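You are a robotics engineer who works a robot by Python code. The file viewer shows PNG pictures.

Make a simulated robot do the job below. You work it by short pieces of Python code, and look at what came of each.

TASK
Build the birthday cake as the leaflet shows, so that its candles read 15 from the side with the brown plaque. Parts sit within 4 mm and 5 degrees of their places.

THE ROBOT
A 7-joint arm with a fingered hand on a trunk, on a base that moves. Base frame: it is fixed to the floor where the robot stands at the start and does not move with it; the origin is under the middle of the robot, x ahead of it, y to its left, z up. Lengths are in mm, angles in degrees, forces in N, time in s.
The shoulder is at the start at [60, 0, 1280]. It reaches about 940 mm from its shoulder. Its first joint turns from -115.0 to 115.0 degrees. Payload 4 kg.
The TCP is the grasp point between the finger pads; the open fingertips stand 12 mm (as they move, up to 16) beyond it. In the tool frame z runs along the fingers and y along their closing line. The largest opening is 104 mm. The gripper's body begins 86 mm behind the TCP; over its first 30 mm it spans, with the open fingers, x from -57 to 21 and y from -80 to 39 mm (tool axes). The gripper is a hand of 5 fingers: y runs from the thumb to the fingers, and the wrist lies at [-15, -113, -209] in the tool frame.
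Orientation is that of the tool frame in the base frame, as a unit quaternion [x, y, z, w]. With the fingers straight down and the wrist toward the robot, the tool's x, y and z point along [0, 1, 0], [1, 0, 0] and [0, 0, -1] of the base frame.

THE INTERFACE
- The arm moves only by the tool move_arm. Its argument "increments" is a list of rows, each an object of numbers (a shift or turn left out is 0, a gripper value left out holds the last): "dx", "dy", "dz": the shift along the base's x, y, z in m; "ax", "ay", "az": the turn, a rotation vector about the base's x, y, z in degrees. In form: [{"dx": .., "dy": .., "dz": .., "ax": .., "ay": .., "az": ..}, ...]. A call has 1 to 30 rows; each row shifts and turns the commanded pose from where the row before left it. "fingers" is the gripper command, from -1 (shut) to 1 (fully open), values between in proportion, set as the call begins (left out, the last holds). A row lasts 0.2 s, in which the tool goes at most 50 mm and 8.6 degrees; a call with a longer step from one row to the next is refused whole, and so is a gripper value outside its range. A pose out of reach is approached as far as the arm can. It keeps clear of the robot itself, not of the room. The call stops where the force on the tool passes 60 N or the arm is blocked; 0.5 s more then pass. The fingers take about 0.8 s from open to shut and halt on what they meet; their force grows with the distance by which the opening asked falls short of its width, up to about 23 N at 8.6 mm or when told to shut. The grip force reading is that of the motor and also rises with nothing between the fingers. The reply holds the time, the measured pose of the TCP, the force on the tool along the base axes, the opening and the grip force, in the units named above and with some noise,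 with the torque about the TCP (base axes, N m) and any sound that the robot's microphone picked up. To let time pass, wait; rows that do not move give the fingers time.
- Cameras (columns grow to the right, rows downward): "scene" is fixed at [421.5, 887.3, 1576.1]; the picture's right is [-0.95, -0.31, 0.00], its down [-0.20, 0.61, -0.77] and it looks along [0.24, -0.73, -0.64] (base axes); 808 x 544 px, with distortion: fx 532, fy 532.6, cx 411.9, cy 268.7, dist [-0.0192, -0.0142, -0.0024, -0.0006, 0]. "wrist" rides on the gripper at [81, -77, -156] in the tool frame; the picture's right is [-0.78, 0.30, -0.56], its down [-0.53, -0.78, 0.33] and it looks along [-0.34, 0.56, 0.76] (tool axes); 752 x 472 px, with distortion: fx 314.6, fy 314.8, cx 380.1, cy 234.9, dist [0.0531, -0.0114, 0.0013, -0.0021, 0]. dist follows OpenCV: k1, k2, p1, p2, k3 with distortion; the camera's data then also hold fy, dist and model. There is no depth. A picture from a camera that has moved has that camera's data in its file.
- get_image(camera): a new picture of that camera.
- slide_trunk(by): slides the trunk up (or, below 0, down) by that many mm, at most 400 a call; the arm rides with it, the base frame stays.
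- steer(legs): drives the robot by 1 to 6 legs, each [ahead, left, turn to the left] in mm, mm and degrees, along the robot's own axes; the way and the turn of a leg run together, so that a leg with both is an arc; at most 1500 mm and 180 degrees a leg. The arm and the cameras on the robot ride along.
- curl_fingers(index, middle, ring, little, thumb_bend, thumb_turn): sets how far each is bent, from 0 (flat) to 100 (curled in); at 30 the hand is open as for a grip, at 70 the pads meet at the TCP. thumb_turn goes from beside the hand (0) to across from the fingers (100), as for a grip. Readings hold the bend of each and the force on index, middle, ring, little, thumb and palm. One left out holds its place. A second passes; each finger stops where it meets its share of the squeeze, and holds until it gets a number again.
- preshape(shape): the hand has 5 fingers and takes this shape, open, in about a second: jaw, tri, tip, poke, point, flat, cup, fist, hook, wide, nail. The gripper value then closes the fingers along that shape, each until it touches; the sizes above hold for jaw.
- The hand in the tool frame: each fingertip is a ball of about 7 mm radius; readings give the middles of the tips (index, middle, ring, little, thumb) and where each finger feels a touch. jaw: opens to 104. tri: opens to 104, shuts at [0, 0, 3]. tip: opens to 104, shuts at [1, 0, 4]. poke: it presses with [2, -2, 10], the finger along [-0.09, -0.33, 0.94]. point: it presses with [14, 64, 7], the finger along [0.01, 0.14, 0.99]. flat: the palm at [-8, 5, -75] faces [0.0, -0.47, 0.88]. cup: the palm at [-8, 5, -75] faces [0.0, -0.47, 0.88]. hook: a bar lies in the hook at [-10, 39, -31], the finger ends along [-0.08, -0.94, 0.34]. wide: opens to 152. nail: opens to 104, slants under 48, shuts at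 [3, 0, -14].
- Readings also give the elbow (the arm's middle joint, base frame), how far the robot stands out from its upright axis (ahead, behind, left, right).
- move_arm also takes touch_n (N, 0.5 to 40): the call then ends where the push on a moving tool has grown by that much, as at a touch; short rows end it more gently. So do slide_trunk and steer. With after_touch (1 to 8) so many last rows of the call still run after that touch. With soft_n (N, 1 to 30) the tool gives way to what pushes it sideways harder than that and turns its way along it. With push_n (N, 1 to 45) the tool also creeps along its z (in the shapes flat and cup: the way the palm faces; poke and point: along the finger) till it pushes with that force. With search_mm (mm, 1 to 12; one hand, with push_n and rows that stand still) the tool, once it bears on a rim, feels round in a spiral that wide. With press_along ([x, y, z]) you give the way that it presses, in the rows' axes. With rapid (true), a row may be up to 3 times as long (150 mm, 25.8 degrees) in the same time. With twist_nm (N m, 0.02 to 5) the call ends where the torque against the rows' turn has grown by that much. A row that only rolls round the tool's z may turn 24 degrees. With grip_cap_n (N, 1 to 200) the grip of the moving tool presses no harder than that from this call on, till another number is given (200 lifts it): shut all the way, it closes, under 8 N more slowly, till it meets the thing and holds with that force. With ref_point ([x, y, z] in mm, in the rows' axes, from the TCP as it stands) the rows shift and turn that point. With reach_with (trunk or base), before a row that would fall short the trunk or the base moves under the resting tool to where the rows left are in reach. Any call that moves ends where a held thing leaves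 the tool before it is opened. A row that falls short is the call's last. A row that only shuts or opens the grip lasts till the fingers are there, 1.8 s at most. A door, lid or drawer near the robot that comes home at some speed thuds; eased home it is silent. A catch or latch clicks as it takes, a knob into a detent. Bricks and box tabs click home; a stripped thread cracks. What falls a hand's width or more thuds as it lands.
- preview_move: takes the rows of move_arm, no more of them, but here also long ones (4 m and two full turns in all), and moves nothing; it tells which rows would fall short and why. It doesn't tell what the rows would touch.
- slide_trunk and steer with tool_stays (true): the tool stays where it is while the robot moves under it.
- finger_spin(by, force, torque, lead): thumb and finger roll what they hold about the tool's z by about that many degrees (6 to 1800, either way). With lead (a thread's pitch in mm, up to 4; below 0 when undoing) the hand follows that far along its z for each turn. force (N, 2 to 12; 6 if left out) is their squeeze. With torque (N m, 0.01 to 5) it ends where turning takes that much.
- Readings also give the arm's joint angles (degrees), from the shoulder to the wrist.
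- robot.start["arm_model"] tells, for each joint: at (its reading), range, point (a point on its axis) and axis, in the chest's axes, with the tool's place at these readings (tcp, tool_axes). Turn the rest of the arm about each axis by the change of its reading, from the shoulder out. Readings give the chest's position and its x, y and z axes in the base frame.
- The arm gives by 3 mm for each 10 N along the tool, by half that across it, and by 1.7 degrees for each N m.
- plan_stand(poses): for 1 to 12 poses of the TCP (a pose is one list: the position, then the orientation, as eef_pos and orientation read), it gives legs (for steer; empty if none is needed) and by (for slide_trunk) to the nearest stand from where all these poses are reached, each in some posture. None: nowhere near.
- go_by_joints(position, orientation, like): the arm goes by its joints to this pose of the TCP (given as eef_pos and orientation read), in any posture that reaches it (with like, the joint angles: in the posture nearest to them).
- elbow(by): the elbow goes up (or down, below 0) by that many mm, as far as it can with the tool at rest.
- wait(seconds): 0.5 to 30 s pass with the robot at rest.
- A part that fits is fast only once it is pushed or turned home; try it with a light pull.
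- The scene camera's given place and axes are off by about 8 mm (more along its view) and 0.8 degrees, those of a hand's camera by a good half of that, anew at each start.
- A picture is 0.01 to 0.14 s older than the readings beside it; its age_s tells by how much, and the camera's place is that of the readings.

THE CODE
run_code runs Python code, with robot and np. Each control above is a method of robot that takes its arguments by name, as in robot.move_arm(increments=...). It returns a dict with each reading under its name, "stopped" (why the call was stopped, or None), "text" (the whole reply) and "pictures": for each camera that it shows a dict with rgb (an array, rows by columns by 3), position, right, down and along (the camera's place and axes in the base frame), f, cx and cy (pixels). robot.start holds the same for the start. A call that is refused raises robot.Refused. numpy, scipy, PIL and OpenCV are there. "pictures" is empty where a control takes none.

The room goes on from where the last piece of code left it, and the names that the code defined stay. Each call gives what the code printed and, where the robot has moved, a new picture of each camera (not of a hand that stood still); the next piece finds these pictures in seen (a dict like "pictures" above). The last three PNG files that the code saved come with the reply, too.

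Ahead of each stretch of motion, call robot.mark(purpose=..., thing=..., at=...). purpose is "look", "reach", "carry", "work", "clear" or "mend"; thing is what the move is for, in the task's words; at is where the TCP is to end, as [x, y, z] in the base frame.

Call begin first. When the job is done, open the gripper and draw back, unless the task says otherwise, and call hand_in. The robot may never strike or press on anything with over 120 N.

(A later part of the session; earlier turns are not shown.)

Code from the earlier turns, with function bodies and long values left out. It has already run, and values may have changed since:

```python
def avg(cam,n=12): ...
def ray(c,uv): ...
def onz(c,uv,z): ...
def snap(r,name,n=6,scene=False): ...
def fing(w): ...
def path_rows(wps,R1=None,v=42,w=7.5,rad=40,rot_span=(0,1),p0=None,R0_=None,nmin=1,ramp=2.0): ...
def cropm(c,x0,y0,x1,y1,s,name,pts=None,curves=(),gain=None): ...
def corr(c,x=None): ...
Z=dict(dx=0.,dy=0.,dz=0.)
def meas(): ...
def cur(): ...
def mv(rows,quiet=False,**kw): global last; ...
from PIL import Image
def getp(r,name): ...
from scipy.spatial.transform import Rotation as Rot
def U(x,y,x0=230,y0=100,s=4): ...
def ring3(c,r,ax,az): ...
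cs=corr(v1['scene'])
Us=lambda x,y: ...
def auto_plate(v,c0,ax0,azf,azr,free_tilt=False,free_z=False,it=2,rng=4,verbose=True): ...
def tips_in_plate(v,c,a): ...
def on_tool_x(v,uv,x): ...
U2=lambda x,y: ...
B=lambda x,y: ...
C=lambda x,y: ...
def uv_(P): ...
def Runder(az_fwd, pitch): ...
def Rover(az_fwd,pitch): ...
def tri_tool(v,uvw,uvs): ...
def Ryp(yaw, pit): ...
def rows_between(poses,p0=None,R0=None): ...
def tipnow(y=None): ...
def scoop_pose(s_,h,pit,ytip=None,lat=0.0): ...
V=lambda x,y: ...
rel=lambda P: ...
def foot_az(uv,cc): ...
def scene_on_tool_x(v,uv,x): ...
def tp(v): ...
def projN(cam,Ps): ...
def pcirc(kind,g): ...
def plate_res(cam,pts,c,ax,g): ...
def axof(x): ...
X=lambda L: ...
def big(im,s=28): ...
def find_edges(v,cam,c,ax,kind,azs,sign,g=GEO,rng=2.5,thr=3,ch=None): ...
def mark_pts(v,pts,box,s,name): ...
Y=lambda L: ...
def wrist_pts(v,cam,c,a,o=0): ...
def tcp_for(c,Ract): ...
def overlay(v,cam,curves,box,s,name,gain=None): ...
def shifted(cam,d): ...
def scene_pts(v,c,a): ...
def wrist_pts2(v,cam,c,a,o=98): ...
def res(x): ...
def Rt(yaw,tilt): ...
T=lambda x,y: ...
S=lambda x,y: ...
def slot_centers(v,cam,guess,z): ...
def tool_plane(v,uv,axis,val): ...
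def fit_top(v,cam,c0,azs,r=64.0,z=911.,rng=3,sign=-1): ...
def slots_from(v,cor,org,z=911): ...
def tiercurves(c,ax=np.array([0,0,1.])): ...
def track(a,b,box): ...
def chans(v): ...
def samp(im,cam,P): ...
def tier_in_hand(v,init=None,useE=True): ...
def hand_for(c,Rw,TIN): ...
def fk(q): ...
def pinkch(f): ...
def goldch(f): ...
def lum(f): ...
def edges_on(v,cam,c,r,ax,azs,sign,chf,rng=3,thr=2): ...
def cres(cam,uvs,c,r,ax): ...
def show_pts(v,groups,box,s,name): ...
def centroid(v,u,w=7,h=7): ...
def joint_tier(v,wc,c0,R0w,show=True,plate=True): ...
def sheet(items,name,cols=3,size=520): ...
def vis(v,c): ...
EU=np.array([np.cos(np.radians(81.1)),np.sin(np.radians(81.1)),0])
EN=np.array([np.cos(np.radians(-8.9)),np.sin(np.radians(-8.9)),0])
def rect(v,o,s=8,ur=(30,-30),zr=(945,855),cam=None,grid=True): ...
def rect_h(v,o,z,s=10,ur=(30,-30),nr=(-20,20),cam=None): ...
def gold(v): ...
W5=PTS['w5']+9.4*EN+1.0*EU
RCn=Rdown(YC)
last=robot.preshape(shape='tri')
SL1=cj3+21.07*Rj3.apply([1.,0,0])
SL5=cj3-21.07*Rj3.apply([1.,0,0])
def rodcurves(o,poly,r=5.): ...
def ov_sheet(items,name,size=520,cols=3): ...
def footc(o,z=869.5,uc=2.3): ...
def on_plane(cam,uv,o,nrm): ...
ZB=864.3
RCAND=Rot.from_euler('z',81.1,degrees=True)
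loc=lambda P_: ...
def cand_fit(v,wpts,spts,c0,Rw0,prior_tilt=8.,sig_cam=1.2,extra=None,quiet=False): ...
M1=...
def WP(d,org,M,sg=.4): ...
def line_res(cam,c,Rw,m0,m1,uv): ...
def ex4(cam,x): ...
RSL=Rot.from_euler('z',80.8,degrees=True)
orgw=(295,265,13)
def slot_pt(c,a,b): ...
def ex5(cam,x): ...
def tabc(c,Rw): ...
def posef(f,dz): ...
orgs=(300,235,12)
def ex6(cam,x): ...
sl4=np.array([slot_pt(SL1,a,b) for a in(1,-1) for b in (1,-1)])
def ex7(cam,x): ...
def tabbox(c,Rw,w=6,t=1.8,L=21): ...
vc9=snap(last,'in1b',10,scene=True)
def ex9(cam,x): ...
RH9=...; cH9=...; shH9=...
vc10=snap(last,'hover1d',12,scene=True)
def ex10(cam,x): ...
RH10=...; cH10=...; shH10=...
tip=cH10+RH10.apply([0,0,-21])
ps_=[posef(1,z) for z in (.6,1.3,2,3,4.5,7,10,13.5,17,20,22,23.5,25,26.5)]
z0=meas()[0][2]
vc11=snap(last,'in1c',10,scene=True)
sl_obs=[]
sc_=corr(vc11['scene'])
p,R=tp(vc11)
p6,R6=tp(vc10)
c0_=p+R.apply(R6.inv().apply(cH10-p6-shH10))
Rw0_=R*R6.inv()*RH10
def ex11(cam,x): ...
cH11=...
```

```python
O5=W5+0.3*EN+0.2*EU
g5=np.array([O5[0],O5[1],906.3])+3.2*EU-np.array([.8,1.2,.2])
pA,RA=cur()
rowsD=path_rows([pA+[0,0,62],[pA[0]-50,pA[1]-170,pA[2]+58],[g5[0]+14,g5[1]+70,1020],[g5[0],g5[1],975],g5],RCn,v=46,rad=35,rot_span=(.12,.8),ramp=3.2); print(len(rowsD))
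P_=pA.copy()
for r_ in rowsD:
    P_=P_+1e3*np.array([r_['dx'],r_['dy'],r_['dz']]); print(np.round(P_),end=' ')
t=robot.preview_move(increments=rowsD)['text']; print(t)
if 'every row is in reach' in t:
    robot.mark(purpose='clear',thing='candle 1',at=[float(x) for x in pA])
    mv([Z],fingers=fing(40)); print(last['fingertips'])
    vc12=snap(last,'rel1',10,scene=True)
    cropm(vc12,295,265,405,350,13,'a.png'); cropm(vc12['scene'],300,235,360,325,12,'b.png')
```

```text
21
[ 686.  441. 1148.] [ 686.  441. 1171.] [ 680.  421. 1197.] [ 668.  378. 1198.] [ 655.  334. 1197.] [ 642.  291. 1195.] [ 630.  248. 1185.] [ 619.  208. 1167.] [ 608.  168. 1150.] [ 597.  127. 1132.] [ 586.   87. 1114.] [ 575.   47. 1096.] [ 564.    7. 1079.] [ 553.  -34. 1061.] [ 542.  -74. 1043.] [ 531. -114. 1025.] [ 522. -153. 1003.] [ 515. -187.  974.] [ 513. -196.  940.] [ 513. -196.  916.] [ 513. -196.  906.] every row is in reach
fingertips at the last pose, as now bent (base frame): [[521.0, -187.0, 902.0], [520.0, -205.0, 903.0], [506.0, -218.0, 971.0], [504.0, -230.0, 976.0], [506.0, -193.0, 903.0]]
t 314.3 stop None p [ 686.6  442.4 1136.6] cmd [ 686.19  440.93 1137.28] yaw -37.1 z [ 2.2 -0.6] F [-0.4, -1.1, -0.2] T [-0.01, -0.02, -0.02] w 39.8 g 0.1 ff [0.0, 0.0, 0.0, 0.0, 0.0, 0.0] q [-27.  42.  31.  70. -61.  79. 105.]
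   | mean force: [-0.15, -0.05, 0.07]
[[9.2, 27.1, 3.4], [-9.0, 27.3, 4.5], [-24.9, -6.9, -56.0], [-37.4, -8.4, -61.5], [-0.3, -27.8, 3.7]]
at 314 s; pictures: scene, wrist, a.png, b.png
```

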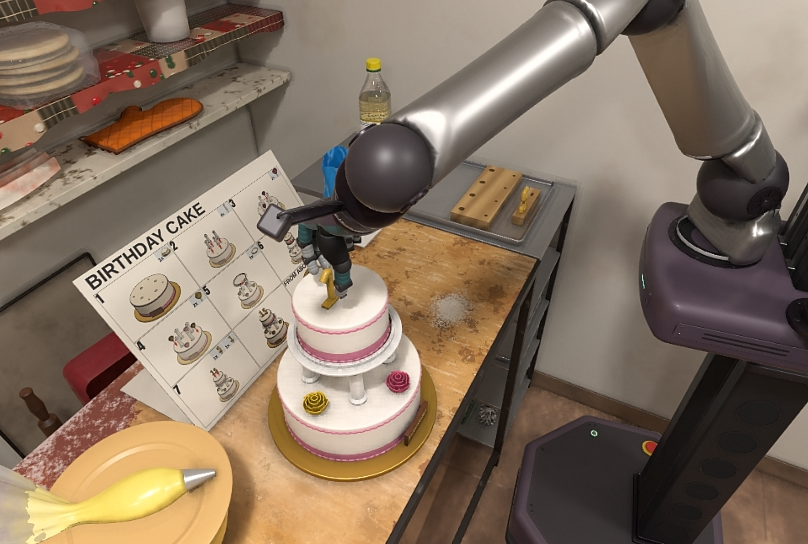

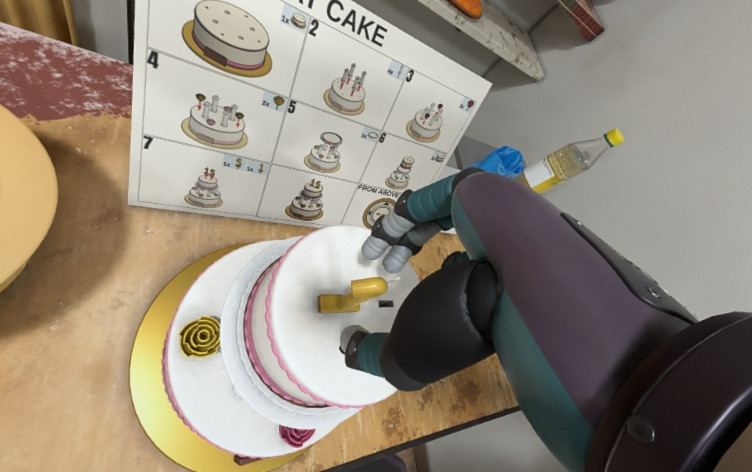

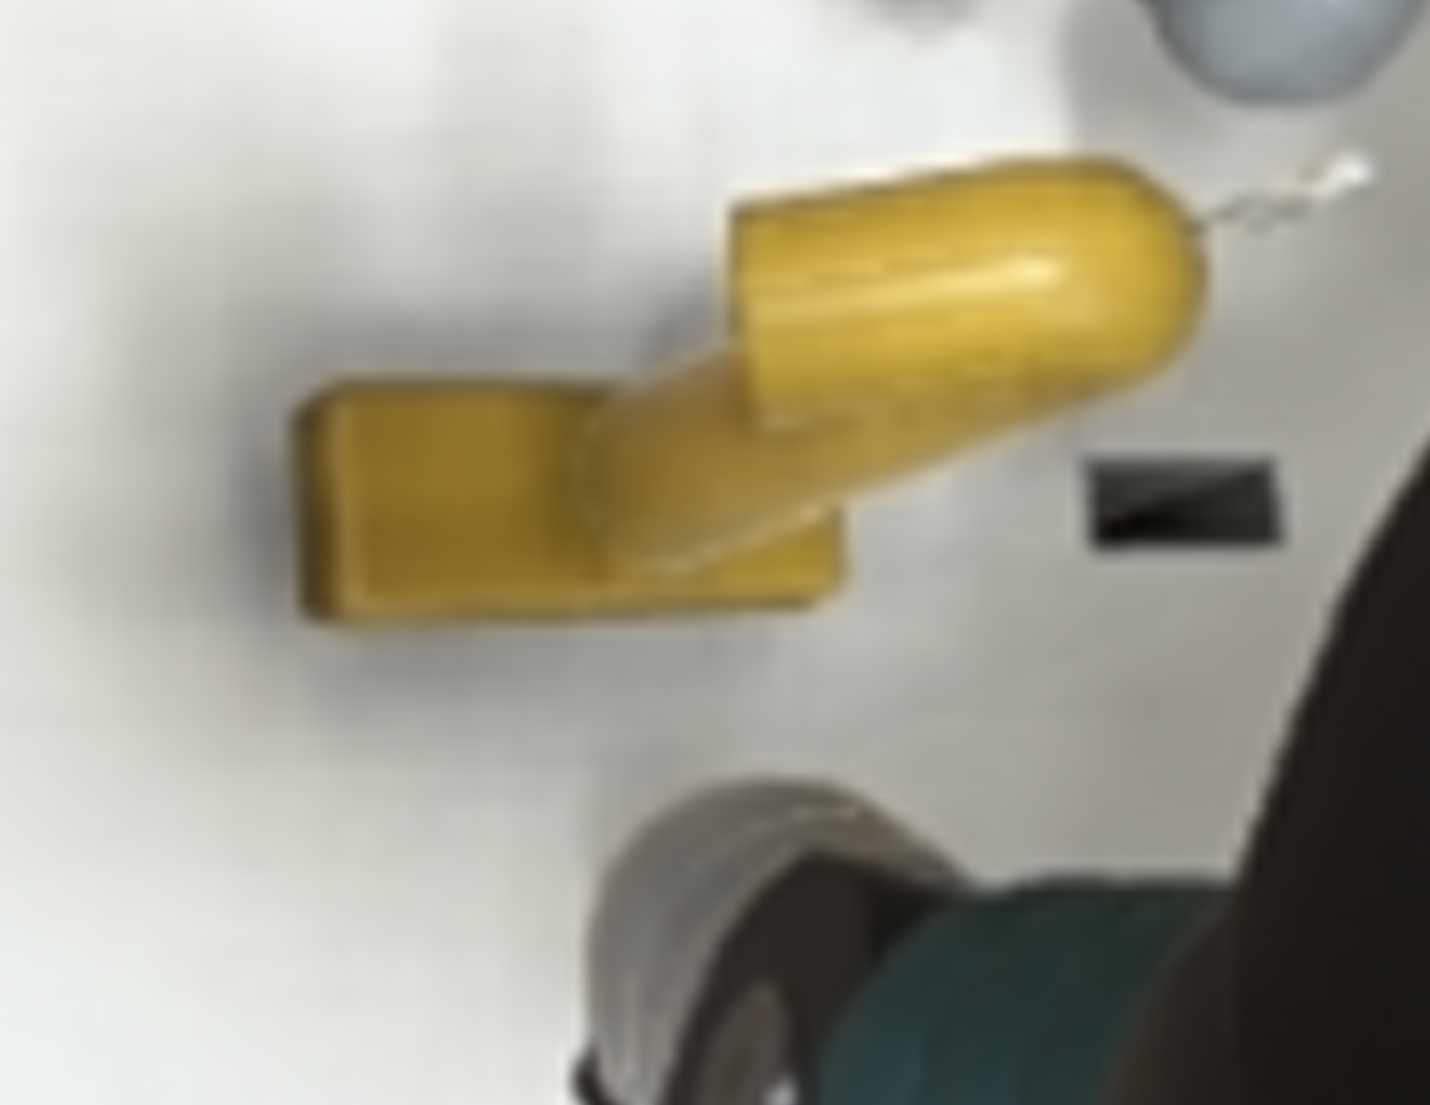

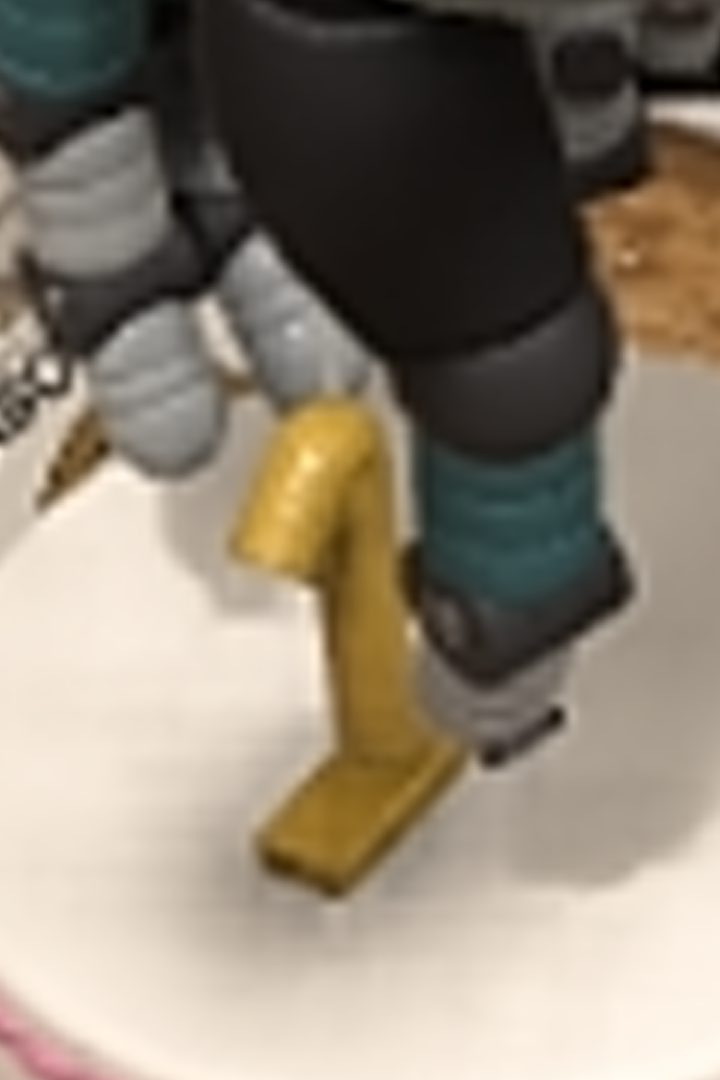

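```python
cw=corr(vc12)
s5=np.array([onz(cw,np.array(U(x,y,*orgw)),1090.1) for x,y in ((1085,460),(1275,459),(1283,546),(1092,550))]); o_=s5.mean(0)-SL5; print('slot5 off',o_)
for n_,uv in dict(f1=(343,395),f2=(350,605),f3=(835,585)).items():
    w=onz(cw,np.array(U(*uv,*orgw)),1095.1)-o_-SL1; print(n_,RSL.inv().apply(w))
robot.mark(purpose='reach',thing='candle 5',at=[float(x) for x in g5])
mv(rowsD,fingers=fing(36)); print(last['fingertips'])
vd1=snap(last,'at5',8,scene=True)
p,R=tp(vd1)
tipsw=np.array([p+R.apply(t) for t in np.array(last['fingertips'])[[0,1,4]]])
print('tips u,n,z',[(round((t-O5)@EU,1),round((t-O5)@EN,1),round(t[2],1)) for t in tipsw])
poly5=[(-10,922.5),(11.5,922.5),(12.7,901),(3.5,903.5),(-5.5,901),(-10,891),(-4,878),(3,875.5),(13,879)]
ov_sheet([(vd1,O5-[0,0,38],45,rodcurves(O5,poly5)+[footc(O5),tipsw]),(vd1['scene'],O5-[0,0,35],50,rodcurves(O5,poly5)+[footc(O5),tipsw])],'a.png',size=780,cols=2)
cropm(vd1['scene'],300,245,360,325,12,'b.png')
```

```text
slot5 off [-0.52 -0.12  0.05]
f1 [13.39 -5.45  4.96]
f2 [13.58  5.14  4.96]
f3 [-14.66   4.97   4.96]
t 320.1 stop None p [ 515.  -194.9  905.5] cmd [ 513.25 -195.84  906.1 ] yaw -8.8 z [-0.2 -0.3] F [-0.2, 0.6, 0.4] T [-0.01, 0.02, -0.01] w 35.7 g 0.0 ff [0.1, 0.0, 0.0, 0.0, 0.0, 0.1] q [ 88.  53.  40. 114.   3.  -1. -62.]
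[[9.0, 24.5, 3.9], [-8.9, 25.0, 3.4], [-25.3, -7.3, -55.4], [-36.5, -8.3, -62.0], [0.4, -24.5, 2.6]]
tips u,n,z [(np.float64(12.3), np.float64(25.5), np.float64(902.1)), (np.float64(-5.6), np.float64(26.0), np.float64(902.6)), (np.float64(3.7), np.float64(-23.5), np.float64(903.5))]
at 320 s; pictures: scene, wrist, a.png, b.png
```

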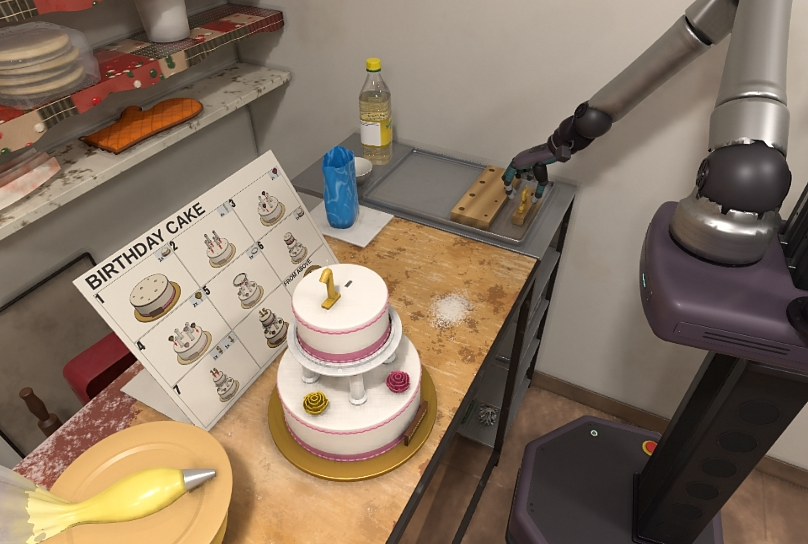

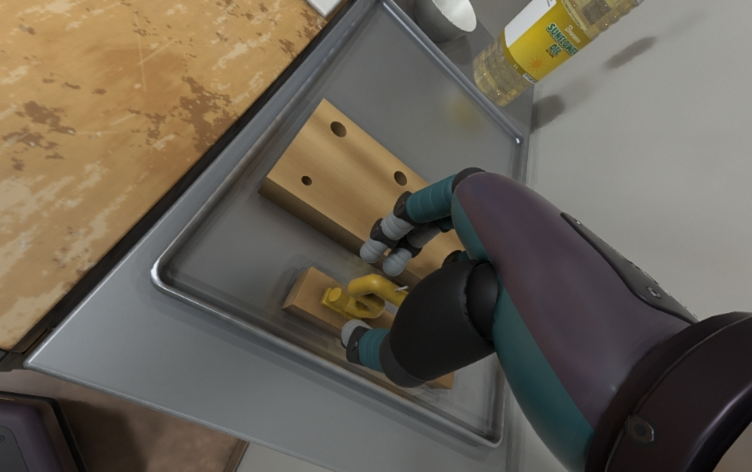

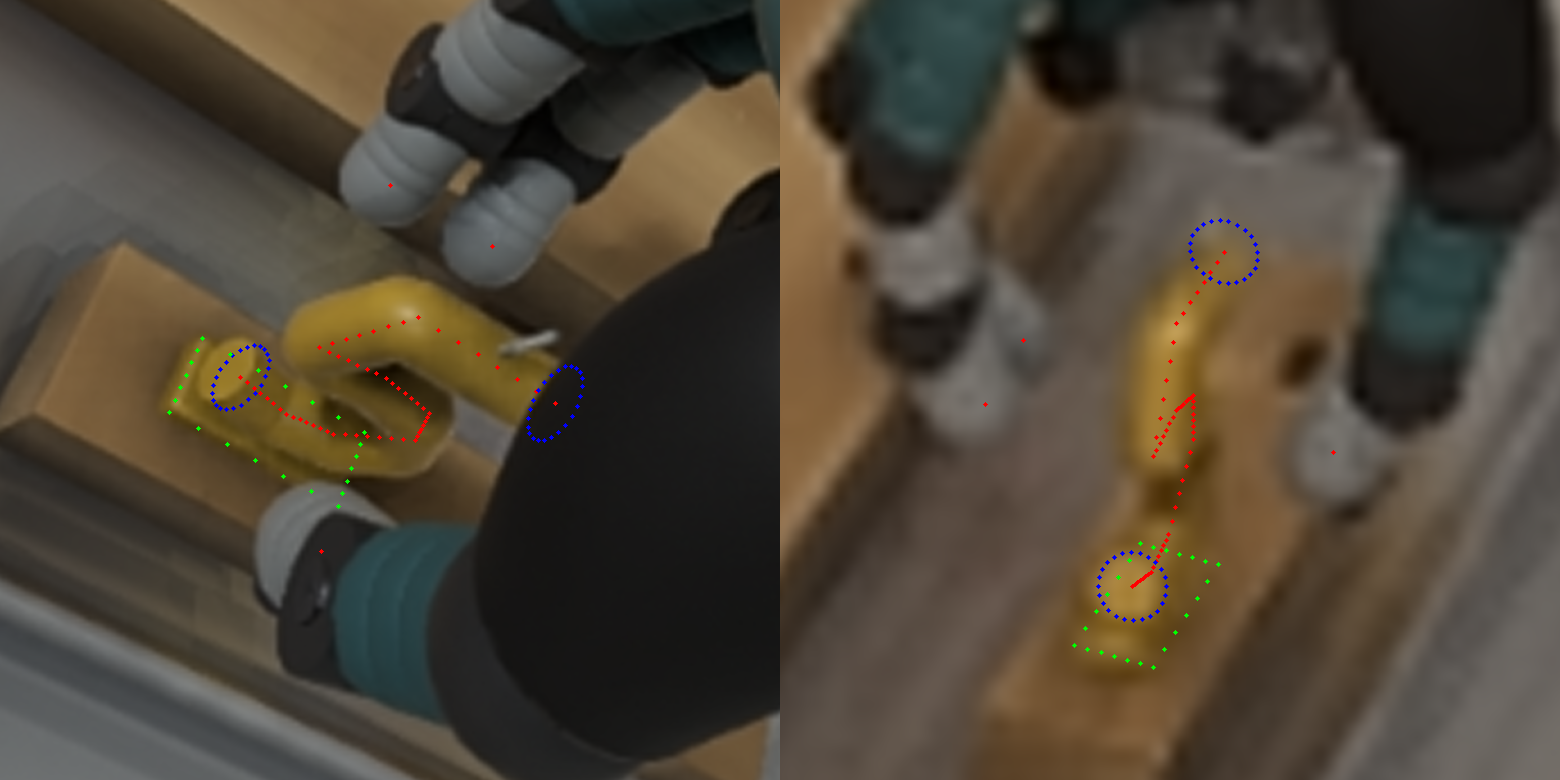

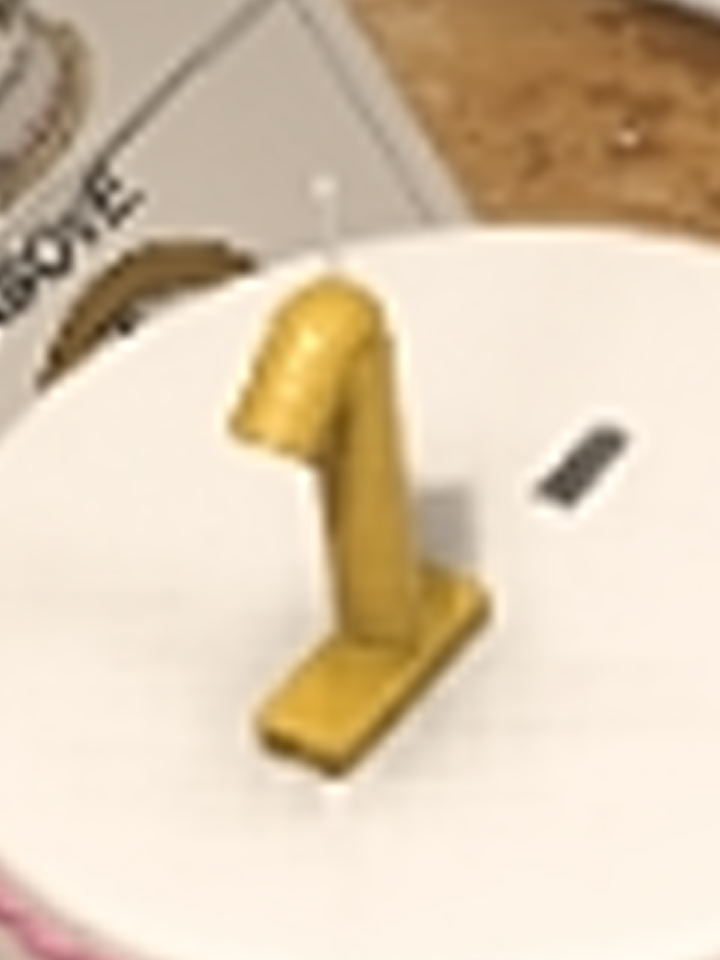

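```python
mv([Z],fingers=-1,grip_cap_n=7.5); print(last['fingertips'])
vd2=snap(last,'grip5',8,scene=True)
Image.fromarray(np.vstack([cropm(vd1,308,265,418,335,12,None,gain=(0,190)),cropm(vd2,308,265,418,335,12,None,gain=(0,190))])).save('a.png')
```

```text
t 322.0 stop None p [ 515.1 -194.9  906. ] cmd [ 513.25 -195.84  906.1 ] yaw -8.8 z [-0.1 -0.4] F [-0.1, -0.6, 0.7] T [-0.02, -0.01, 0.0] w 4.0 g 7.8 ff [3.7, 3.3, 0.0, 0.0, 7.2, 0.0] q [ 88.  52.  40. 114.   3.  -1. -62.]
   | mean force: [0.17, 0.1, 0.14]
   | touch: [[9.0, 2.3, 3.7], [-8.4, 3.5, 5.5], -, -, [1.1, -7.5, 3.6]]
[[8.5, 6.5, 4.3], [-9.8, 7.9, 4.4], [-24.8, -7.3, -59.5], [-35.7, -8.1, -65.2], [0.0, -13.0, 2.6]]
at 322 s; pictures: scene, wrist, a.png
```

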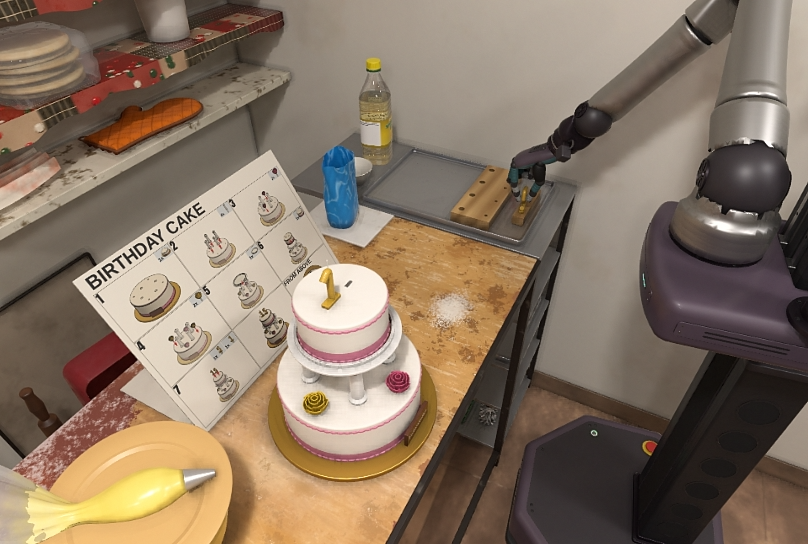

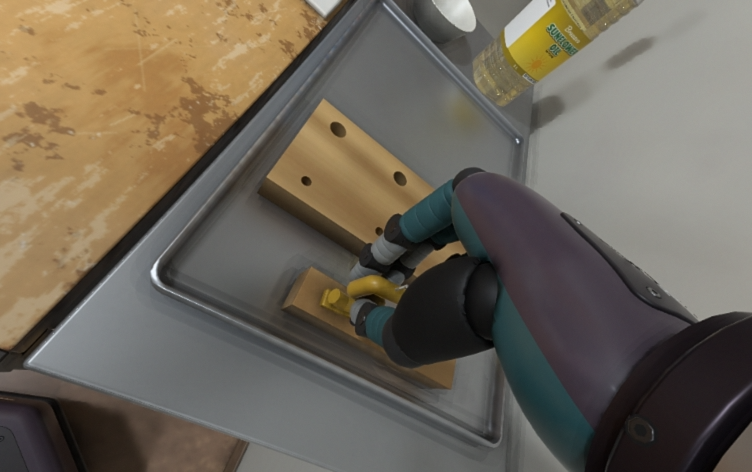

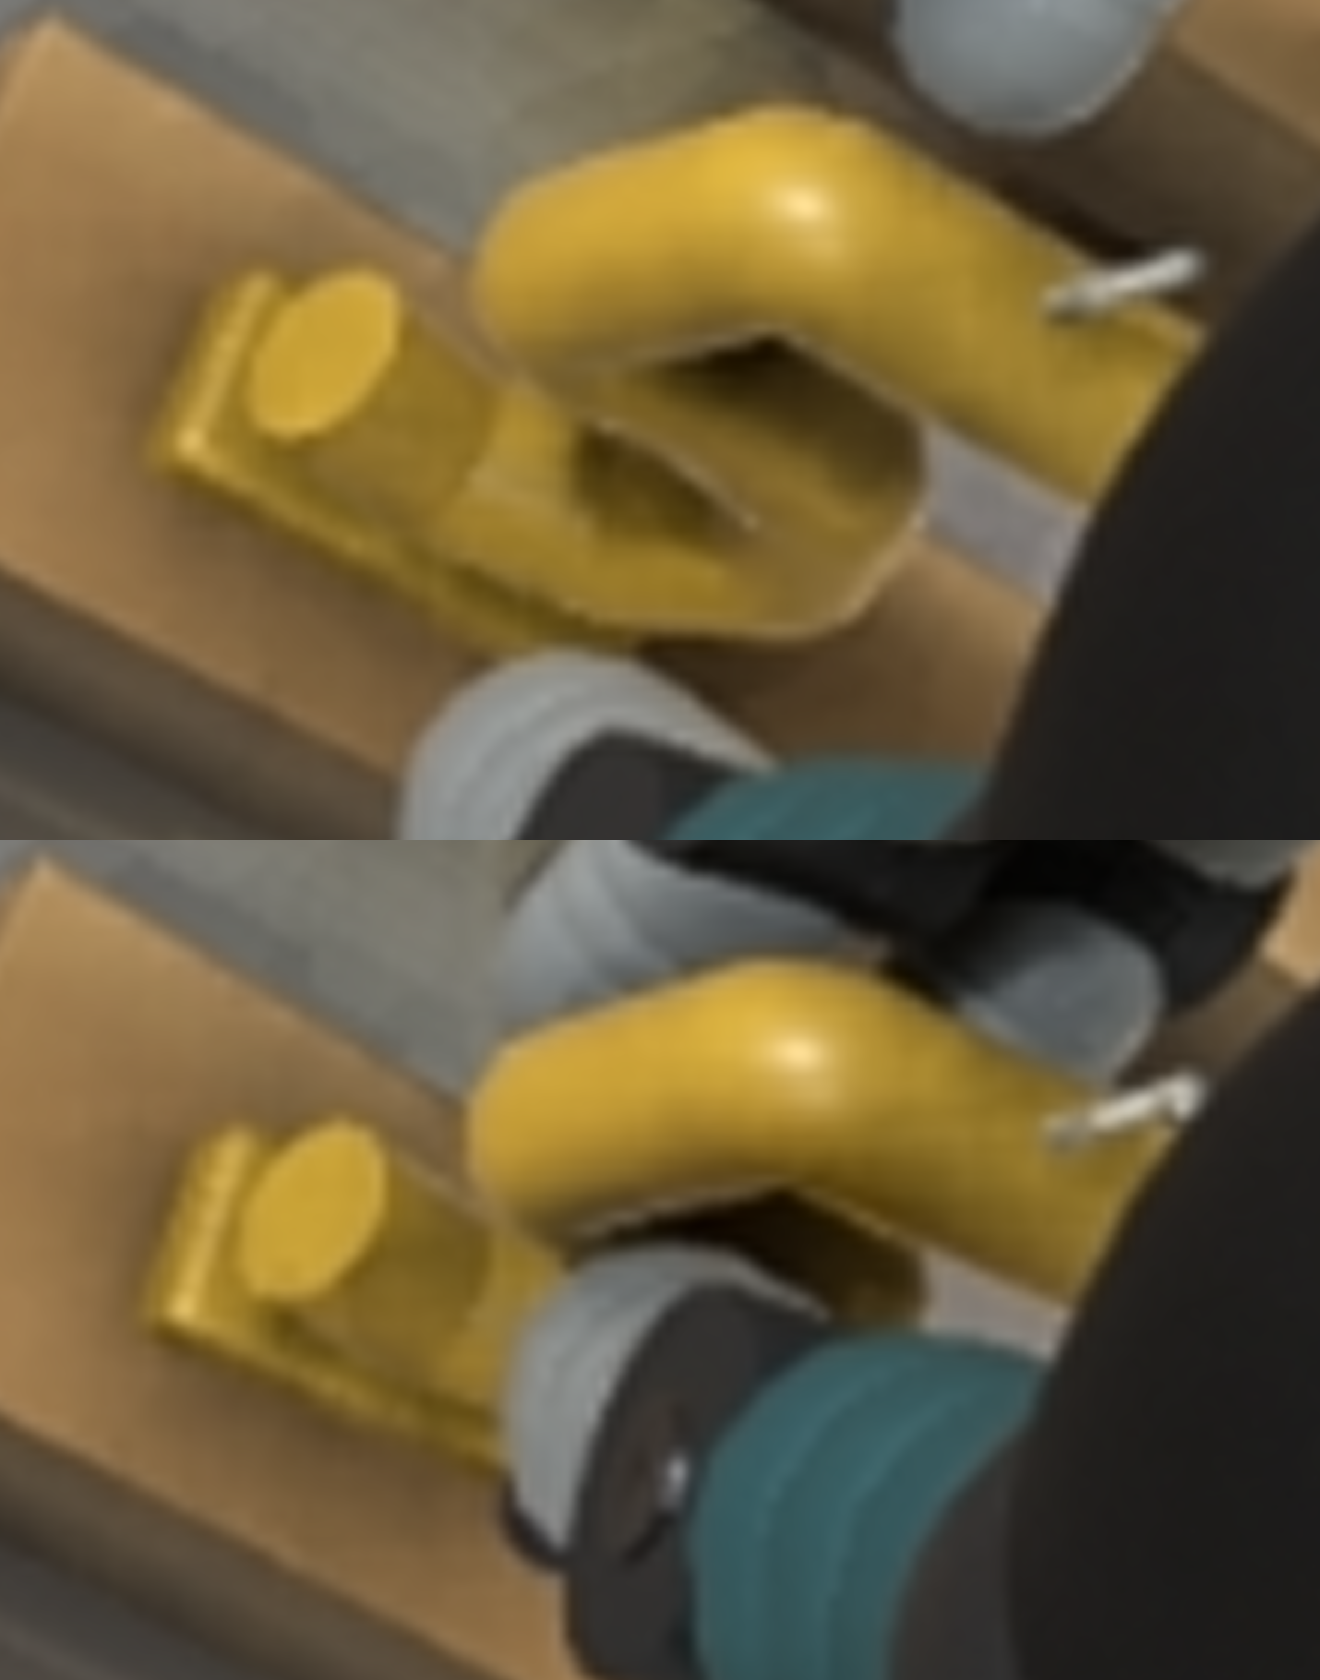

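```python
pA,RA=cur()
robot.mark(purpose='carry',thing='candle 5',at=[float(pA[0]),float(pA[1]),float(pA[2]+36)])
mv([dict(dz=x/1e3) for x in (2,4,7,8,8,7)]); print(last['fingertips'])
vd3=snap(last,'lift5',10,scene=True)
cropm(vd3,305,265,415,340,13,'a.png',gain=(0,190))
cropm(vd3['scene'],508,160,542,220,18,'b.png',gain=(20,200)); cropm(vd1['scene'],508,170,542,230,18,'c.png',gain=(20,200))
```

```text
t 323.9 stop None p [ 515.4 -194.4  941.7] cmd [ 513.25 -195.84  942.1 ] yaw -8.8 z [-0.1 -0.4] F [0.4, -0.3, 0.0] T [0.0, -0.01, -0.01] w 2.1 g 7.5 ff [3.9, 3.7, 0.1, 0.0, 7.6, 0.0] q [ 90.  47.  42. 116.   4.   3. -60.]
   | touch: [[8.4, 0.5, 3.5], [-8.2, 2.5, 4.7], -, -, [-0.1, -7.3, 2.5]]
[[8.7, 6.0, 6.0], [-9.8, 7.9, 4.4], [-25.3, -4.5, -64.6], [-37.0, -5.5, -69.6], [0.0, -13.0, 2.6]]
at 324 s; pictures: scene, wrist, a.png, b.png, c.png
```

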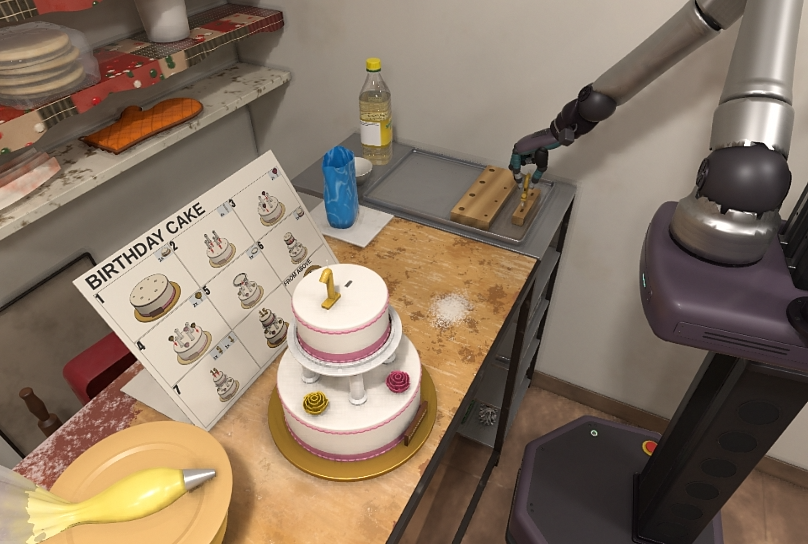

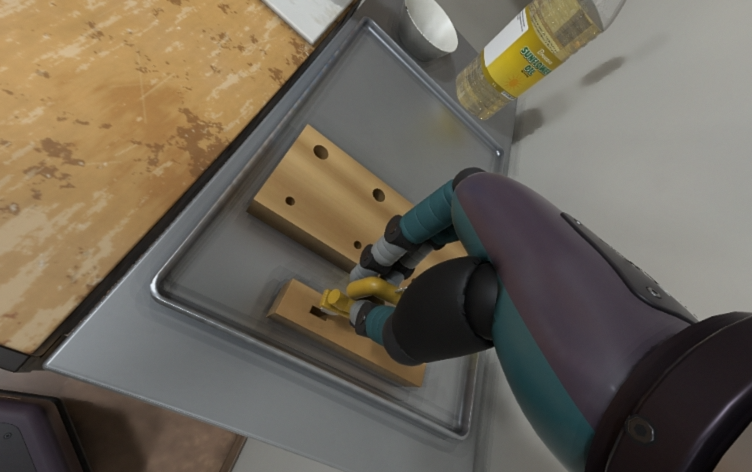

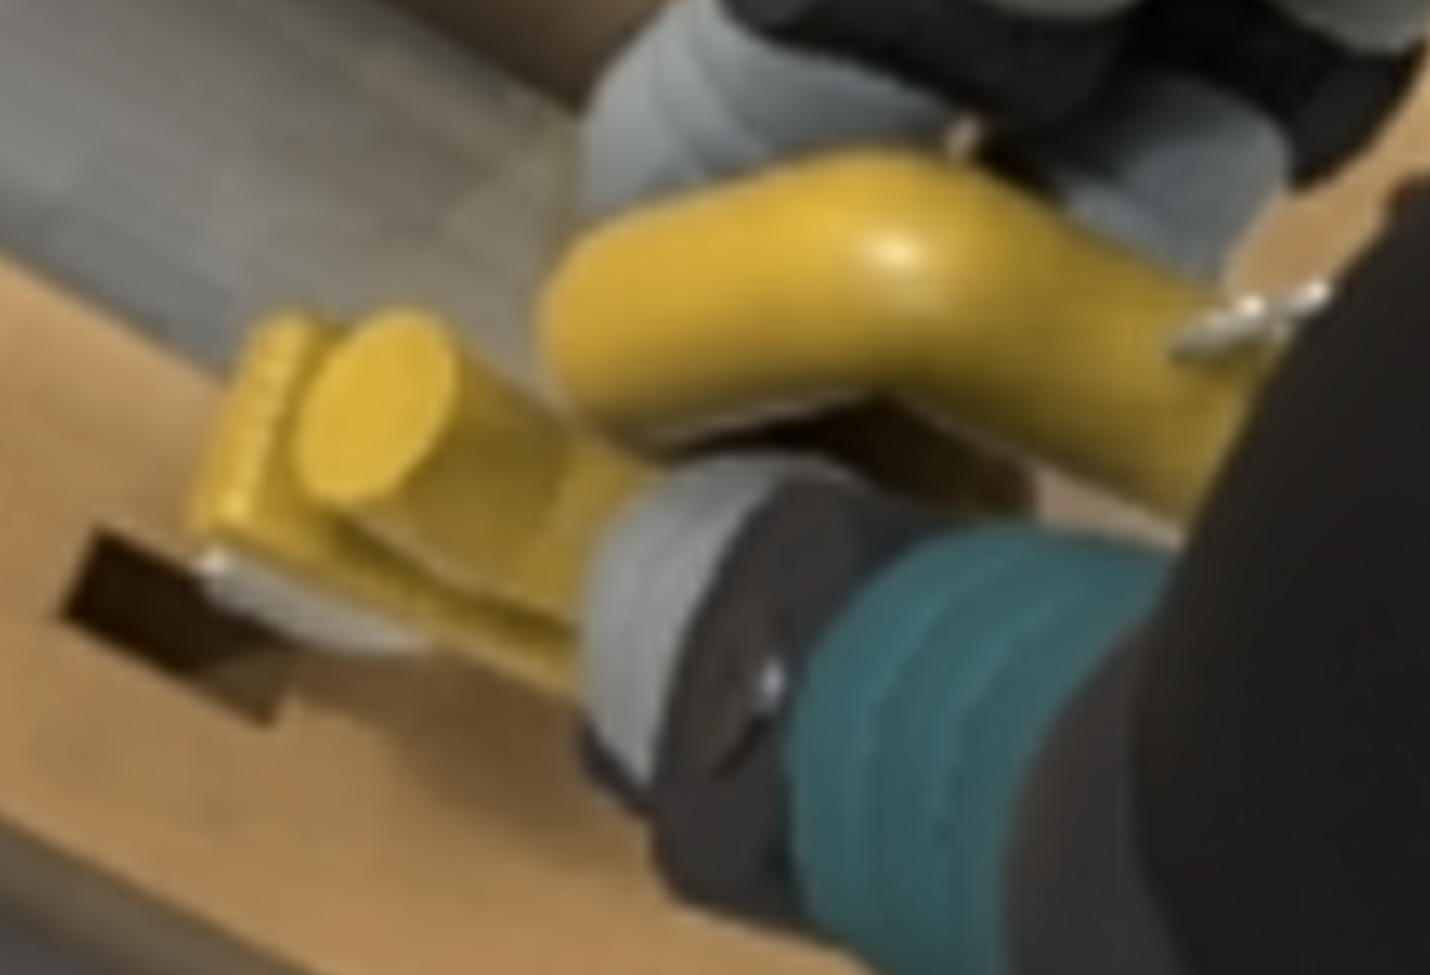

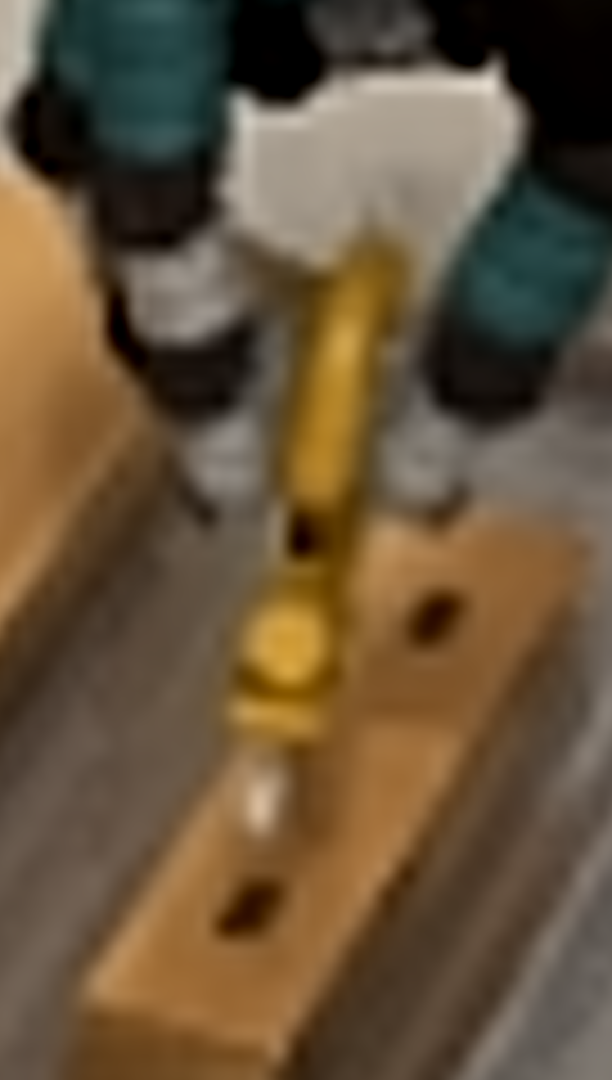

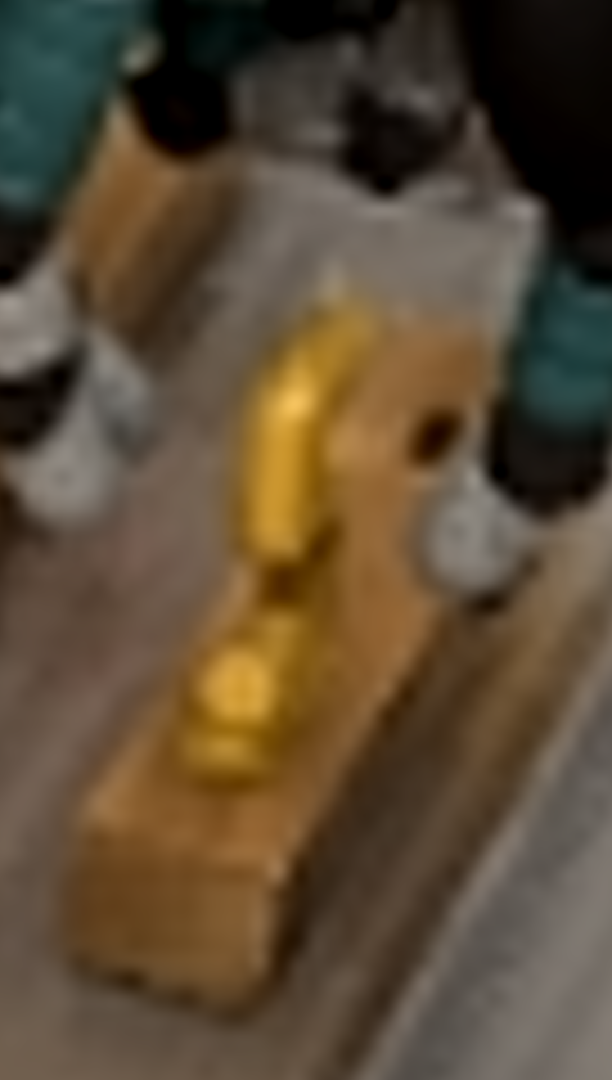

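```python
cwd=corr(vd1); o1_=(308,265,12)
f1=onz(cwd,np.array(U(262,277,*o1_)),ZB+5); f2=onz(cwd,np.array(U(192,440,*o1_)),ZB+5)
FB5=(f1+f2)/2-14.1*EU; FB5[2]=ZB; print('foot centre',FB5,'width',np.linalg.norm(f1-f2),(FB5-O5)@EU,(FB5-O5)@EN)
loc=lambda P_: RCAND.inv().apply(P_-FB5)
M5=dict(f1=[14.1,-5.3,5],f2=[14.1,5.3,5],f3=[-14.1,5.3,5],g1=[14.3,-5.6,4.6],g2=[14.3,5.6,4.6],g3=[-14.3,5.6,4.6])
for k,uv in dict(cap=(325,353),wb=(1055,300),wt=(1195,265)).items():
    M5[k]=loc(on_plane(cwd,U(*uv,*o1_),FB5,EN)); print(k,M5[k])
for k,uv in dict(cap=(240,688),wt=(337,265)).items(): print('scene',k,np.array(U(*uv,508,170,18))-projN(cs,[FB5+RCAND.apply(M5[k])])[0])
print('line check',line_res(cwd,FB5,RCAND,M5['f2'],M5['f3'],np.array(U(480,615,*o1_))))
o3_=(305,265,13); c0_=FB5+[0,0,35.9]; Rw0_=RCAND
def exd(cam,x):
    Rw=Rot.from_rotvec(np.radians(x[3:6]))*Rw0_; c=c0_+x[:3]
    return np.array([x[2]/.6,line_res(cam,c,Rw,M5['f2'],M5['f3'],np.array(U(545,663,*o3_)))/.3])
cF5,RF5,shF5=cand_fit(vd3,WP(dict(f1=(298,322),f2=(228,515),cap=(377,405),wb=(1178,348),wt=(1320,293)),o3_,M5),WP(dict(cap=(285,645),wt=(375,205)),(508,160,18),M5,.8),c0_,Rw0_,sig_cam=.6,extra=exd)
p,R=tp(vd3); CIN5=(R.inv().apply(cF5-p-shF5),R.inv()*RF5); print(CIN5[0])
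for uv in ((200,580),(250,610),(330,645),(420,650)):
    print(uv,RF5.inv().apply(on_plane(shifted(corr(vd3),shF5),U(*uv,*o3_),cF5+RF5.apply([0,2,0]),RF5.apply([0,1.,0]))-cF5))
```

```text
foot centre [ 514.87 -195.16  864.3 ] width 9.922375068846478 2.815590835236377 0.888833677452829
cap [11.69 -0.   12.52]
wb [-1.91  0.   61.06]
wt [-2.52 -0.   70.46]
scene cap [ 0.36 -0.86]
scene wt [ 0.44 -0.17]
line check -0.5271343122914711
foot [ 514.29 -195.72  900.18] axis [-0.12  0.17] az 84.9 cam [-0.06 -0.    0.01] sd [0.6  0.68 0.57 0.37 0.25 0.75]
  res [ 0.9 -0.4  0.   0.  -0.8  0.8 -1.1 -1.8  1.   1.4 -0.2  0.3 -0.1 -0.4 -0.  -0.  -0.1 -0.   0.  -0.   0. ]
[ 0.23 -1.1  41.19]
(200, 580) [  6.44   2.   -17.55]
(250, 610) [  2.69   2.   -18.74]
(330, 645) [ -2.35   2.   -18.49]
(420, 650) [ -5.1    2.   -12.51]
at 324 s; pictures: none, as the robot has not moved
```

```python
cam12=shifted(corr(vc12),-o_); scd=corr(vd1['scene'])
def tri2(ca,ua,cb,ub):
    O=[np.array(ca['position']),np.array(cb['position'])]; D_=[np.array(ray(ca,np.array(ua))).ravel(),np.array(ray(cb,np.array(ub))).ravel()]; D_=[d/np.linalg.norm(d) for d in D_]
    t=np.linalg.lstsq(np.c_[D_[0],-D_[1]],O[1]-O[0],rcond=None)[0]; a=O[0]+t[0]*D_[0]; b=O[1]+t[1]*D_[1]; return (a+b)/2,np.linalg.norm(a-b)
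os_=(300,245,12)
for n_,a,b in (('wt',(1352,172),(323,187)),('f1',(343,395),(262,722)),('f2',(350,605),(340,750)),('f3',(835,585),(487,595))):
    P_,g_=tri2(cam12,U(*a,*orgw),scd,U(*b,*os_)); print(n_,RSL.inv().apply(P_-SL1),round(g_,2))
print('wt by scene on plane',RSL.inv().apply(on_plane(scd,U(323,187,*os_),SL1,EN)-SL1),'by wrist on plane',RSL.inv().apply(on_plane(cam12,U(1352,172,*orgw),SL1,EN)-SL1))
```

```text
wt [-3.33 -0.43 68.97] 0.17
f1 [12.68 -5.63  3.72] 0.34
f2 [13.48  5.26  5.12] 0.36
f3 [-15.62   4.8    3.64] 0.32
wt by scene on plane [-2.91 -0.02 69.52] by wrist on plane [-2.05 -0.01 70.44]
at 324 s; pictures: none, as the robot has not moved
```

```python
M5.update(f1=[14.1,-5.3,4.4],f2=[14.1,5.3,4.4],f3=[-14.1,5.3,4.4],g1=[14.4,-5.5,4.2],g2=[14.4,5.5,4.2],g3=[-14.4,5.5,4.2],wt=[-2.4,0,69.3],wb=[-1.9,0,60.0],cap=[11.5,0,11.8])
CIN5b=(CIN5[0]+[.7,-.7,-1.9],CIN5[1])
ph,Rh=hand_for(SL5+[0,0,27],RSL,CIN5b); ph=ph-np.array([1.0,1.3,-0.3]); print(ph)
pA,RA=cur()
rowsE=path_rows([pA+[4,15,80],[pA[0]+65,pA[1]+230,ph[2]-5],[ph[0]-22,ph[1]-110,ph[2]+30],ph+[0,0,26],ph],Rh,v=46,rad=55,rot_span=(.1,.8),ramp=3.4); print(len(rowsE))
t=robot.preview_move(increments=rowsE)['text']; print(t)
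P_=pA.copy()
for r_ in rowsE:
    P_=P_+1e3*np.array([r_['dx'],r_['dy'],r_['dz']]); print(np.round(P_),end=' ')
if 'every row is in reach' in t:
    robot.mark(purpose='carry',thing='candle 5',at=[float(x) for x in ph])
    mv(rowsE); print(last['fingertips'])
    vd4=snap(last,'hover5',12,scene=True); vd4['scene']=avg('scene',24)
    cropm(vd4,295,265,415,345,12,'a.png'); cropm(vd4['scene'],318,215,378,305,12,'b.png')
```

```text
[ 685.11  397.66 1156.63]
19
every row is in reach
fingertips at the last pose, as now bent (base frame): [[694.0, 406.0, 1151.0], [692.0, 388.0, 1153.0], [678.0, 375.0, 1222.0], [673.0, 364.0, 1227.0], [674.0, 401.0, 1154.0]]
[ 514. -194.  952.] [ 515. -190.  974.] [ 518. -179. 1007.] [ 526. -149. 1040.] [ 537. -112. 1064.] [ 548.  -73. 1087.] [ 559.  -35. 1110.] [ 570.    3. 1132.] [ 582.   44. 1149.] [ 596.   87. 1159.] [ 610.  130. 1165.] [ 625.  174. 1171.] [ 639.  217. 1177.] [ 654.  260. 1182.] [ 666.  304. 1185.] [ 675.  349. 1184.] [ 682.  383. 1180.] [ 685.  398. 1167.] [ 685.  398. 1157.] t 329.0 stop None p [ 686.   399.3 1156.8] cmd [ 685.11  397.66 1156.63] yaw -12.7 z [-0.4 -0. ] F [-0.1, -0.7, -0.1] T [0.01, -0.01, 0.0] w 3.2 g 7.5 ff [4.2, 3.7, 0.0, 0.1, 7.9, 0.1] q [ -0.  38.  57.  85. -71.  68.  86.]
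   | touch: [[7.3, 2.1, 4.2], [-7.7, 2.6, 3.8], -, -, [1.4, -6.5, 2.8]]
[[8.7, 6.0, 6.0], [-9.8, 7.9, 4.4], [-25.3, -4.5, -64.6], [-37.0, -5.5, -69.6], [0.0, -13.0, 2.6]]
at 329 s; pictures: scene, wrist, a.png, b.png
```

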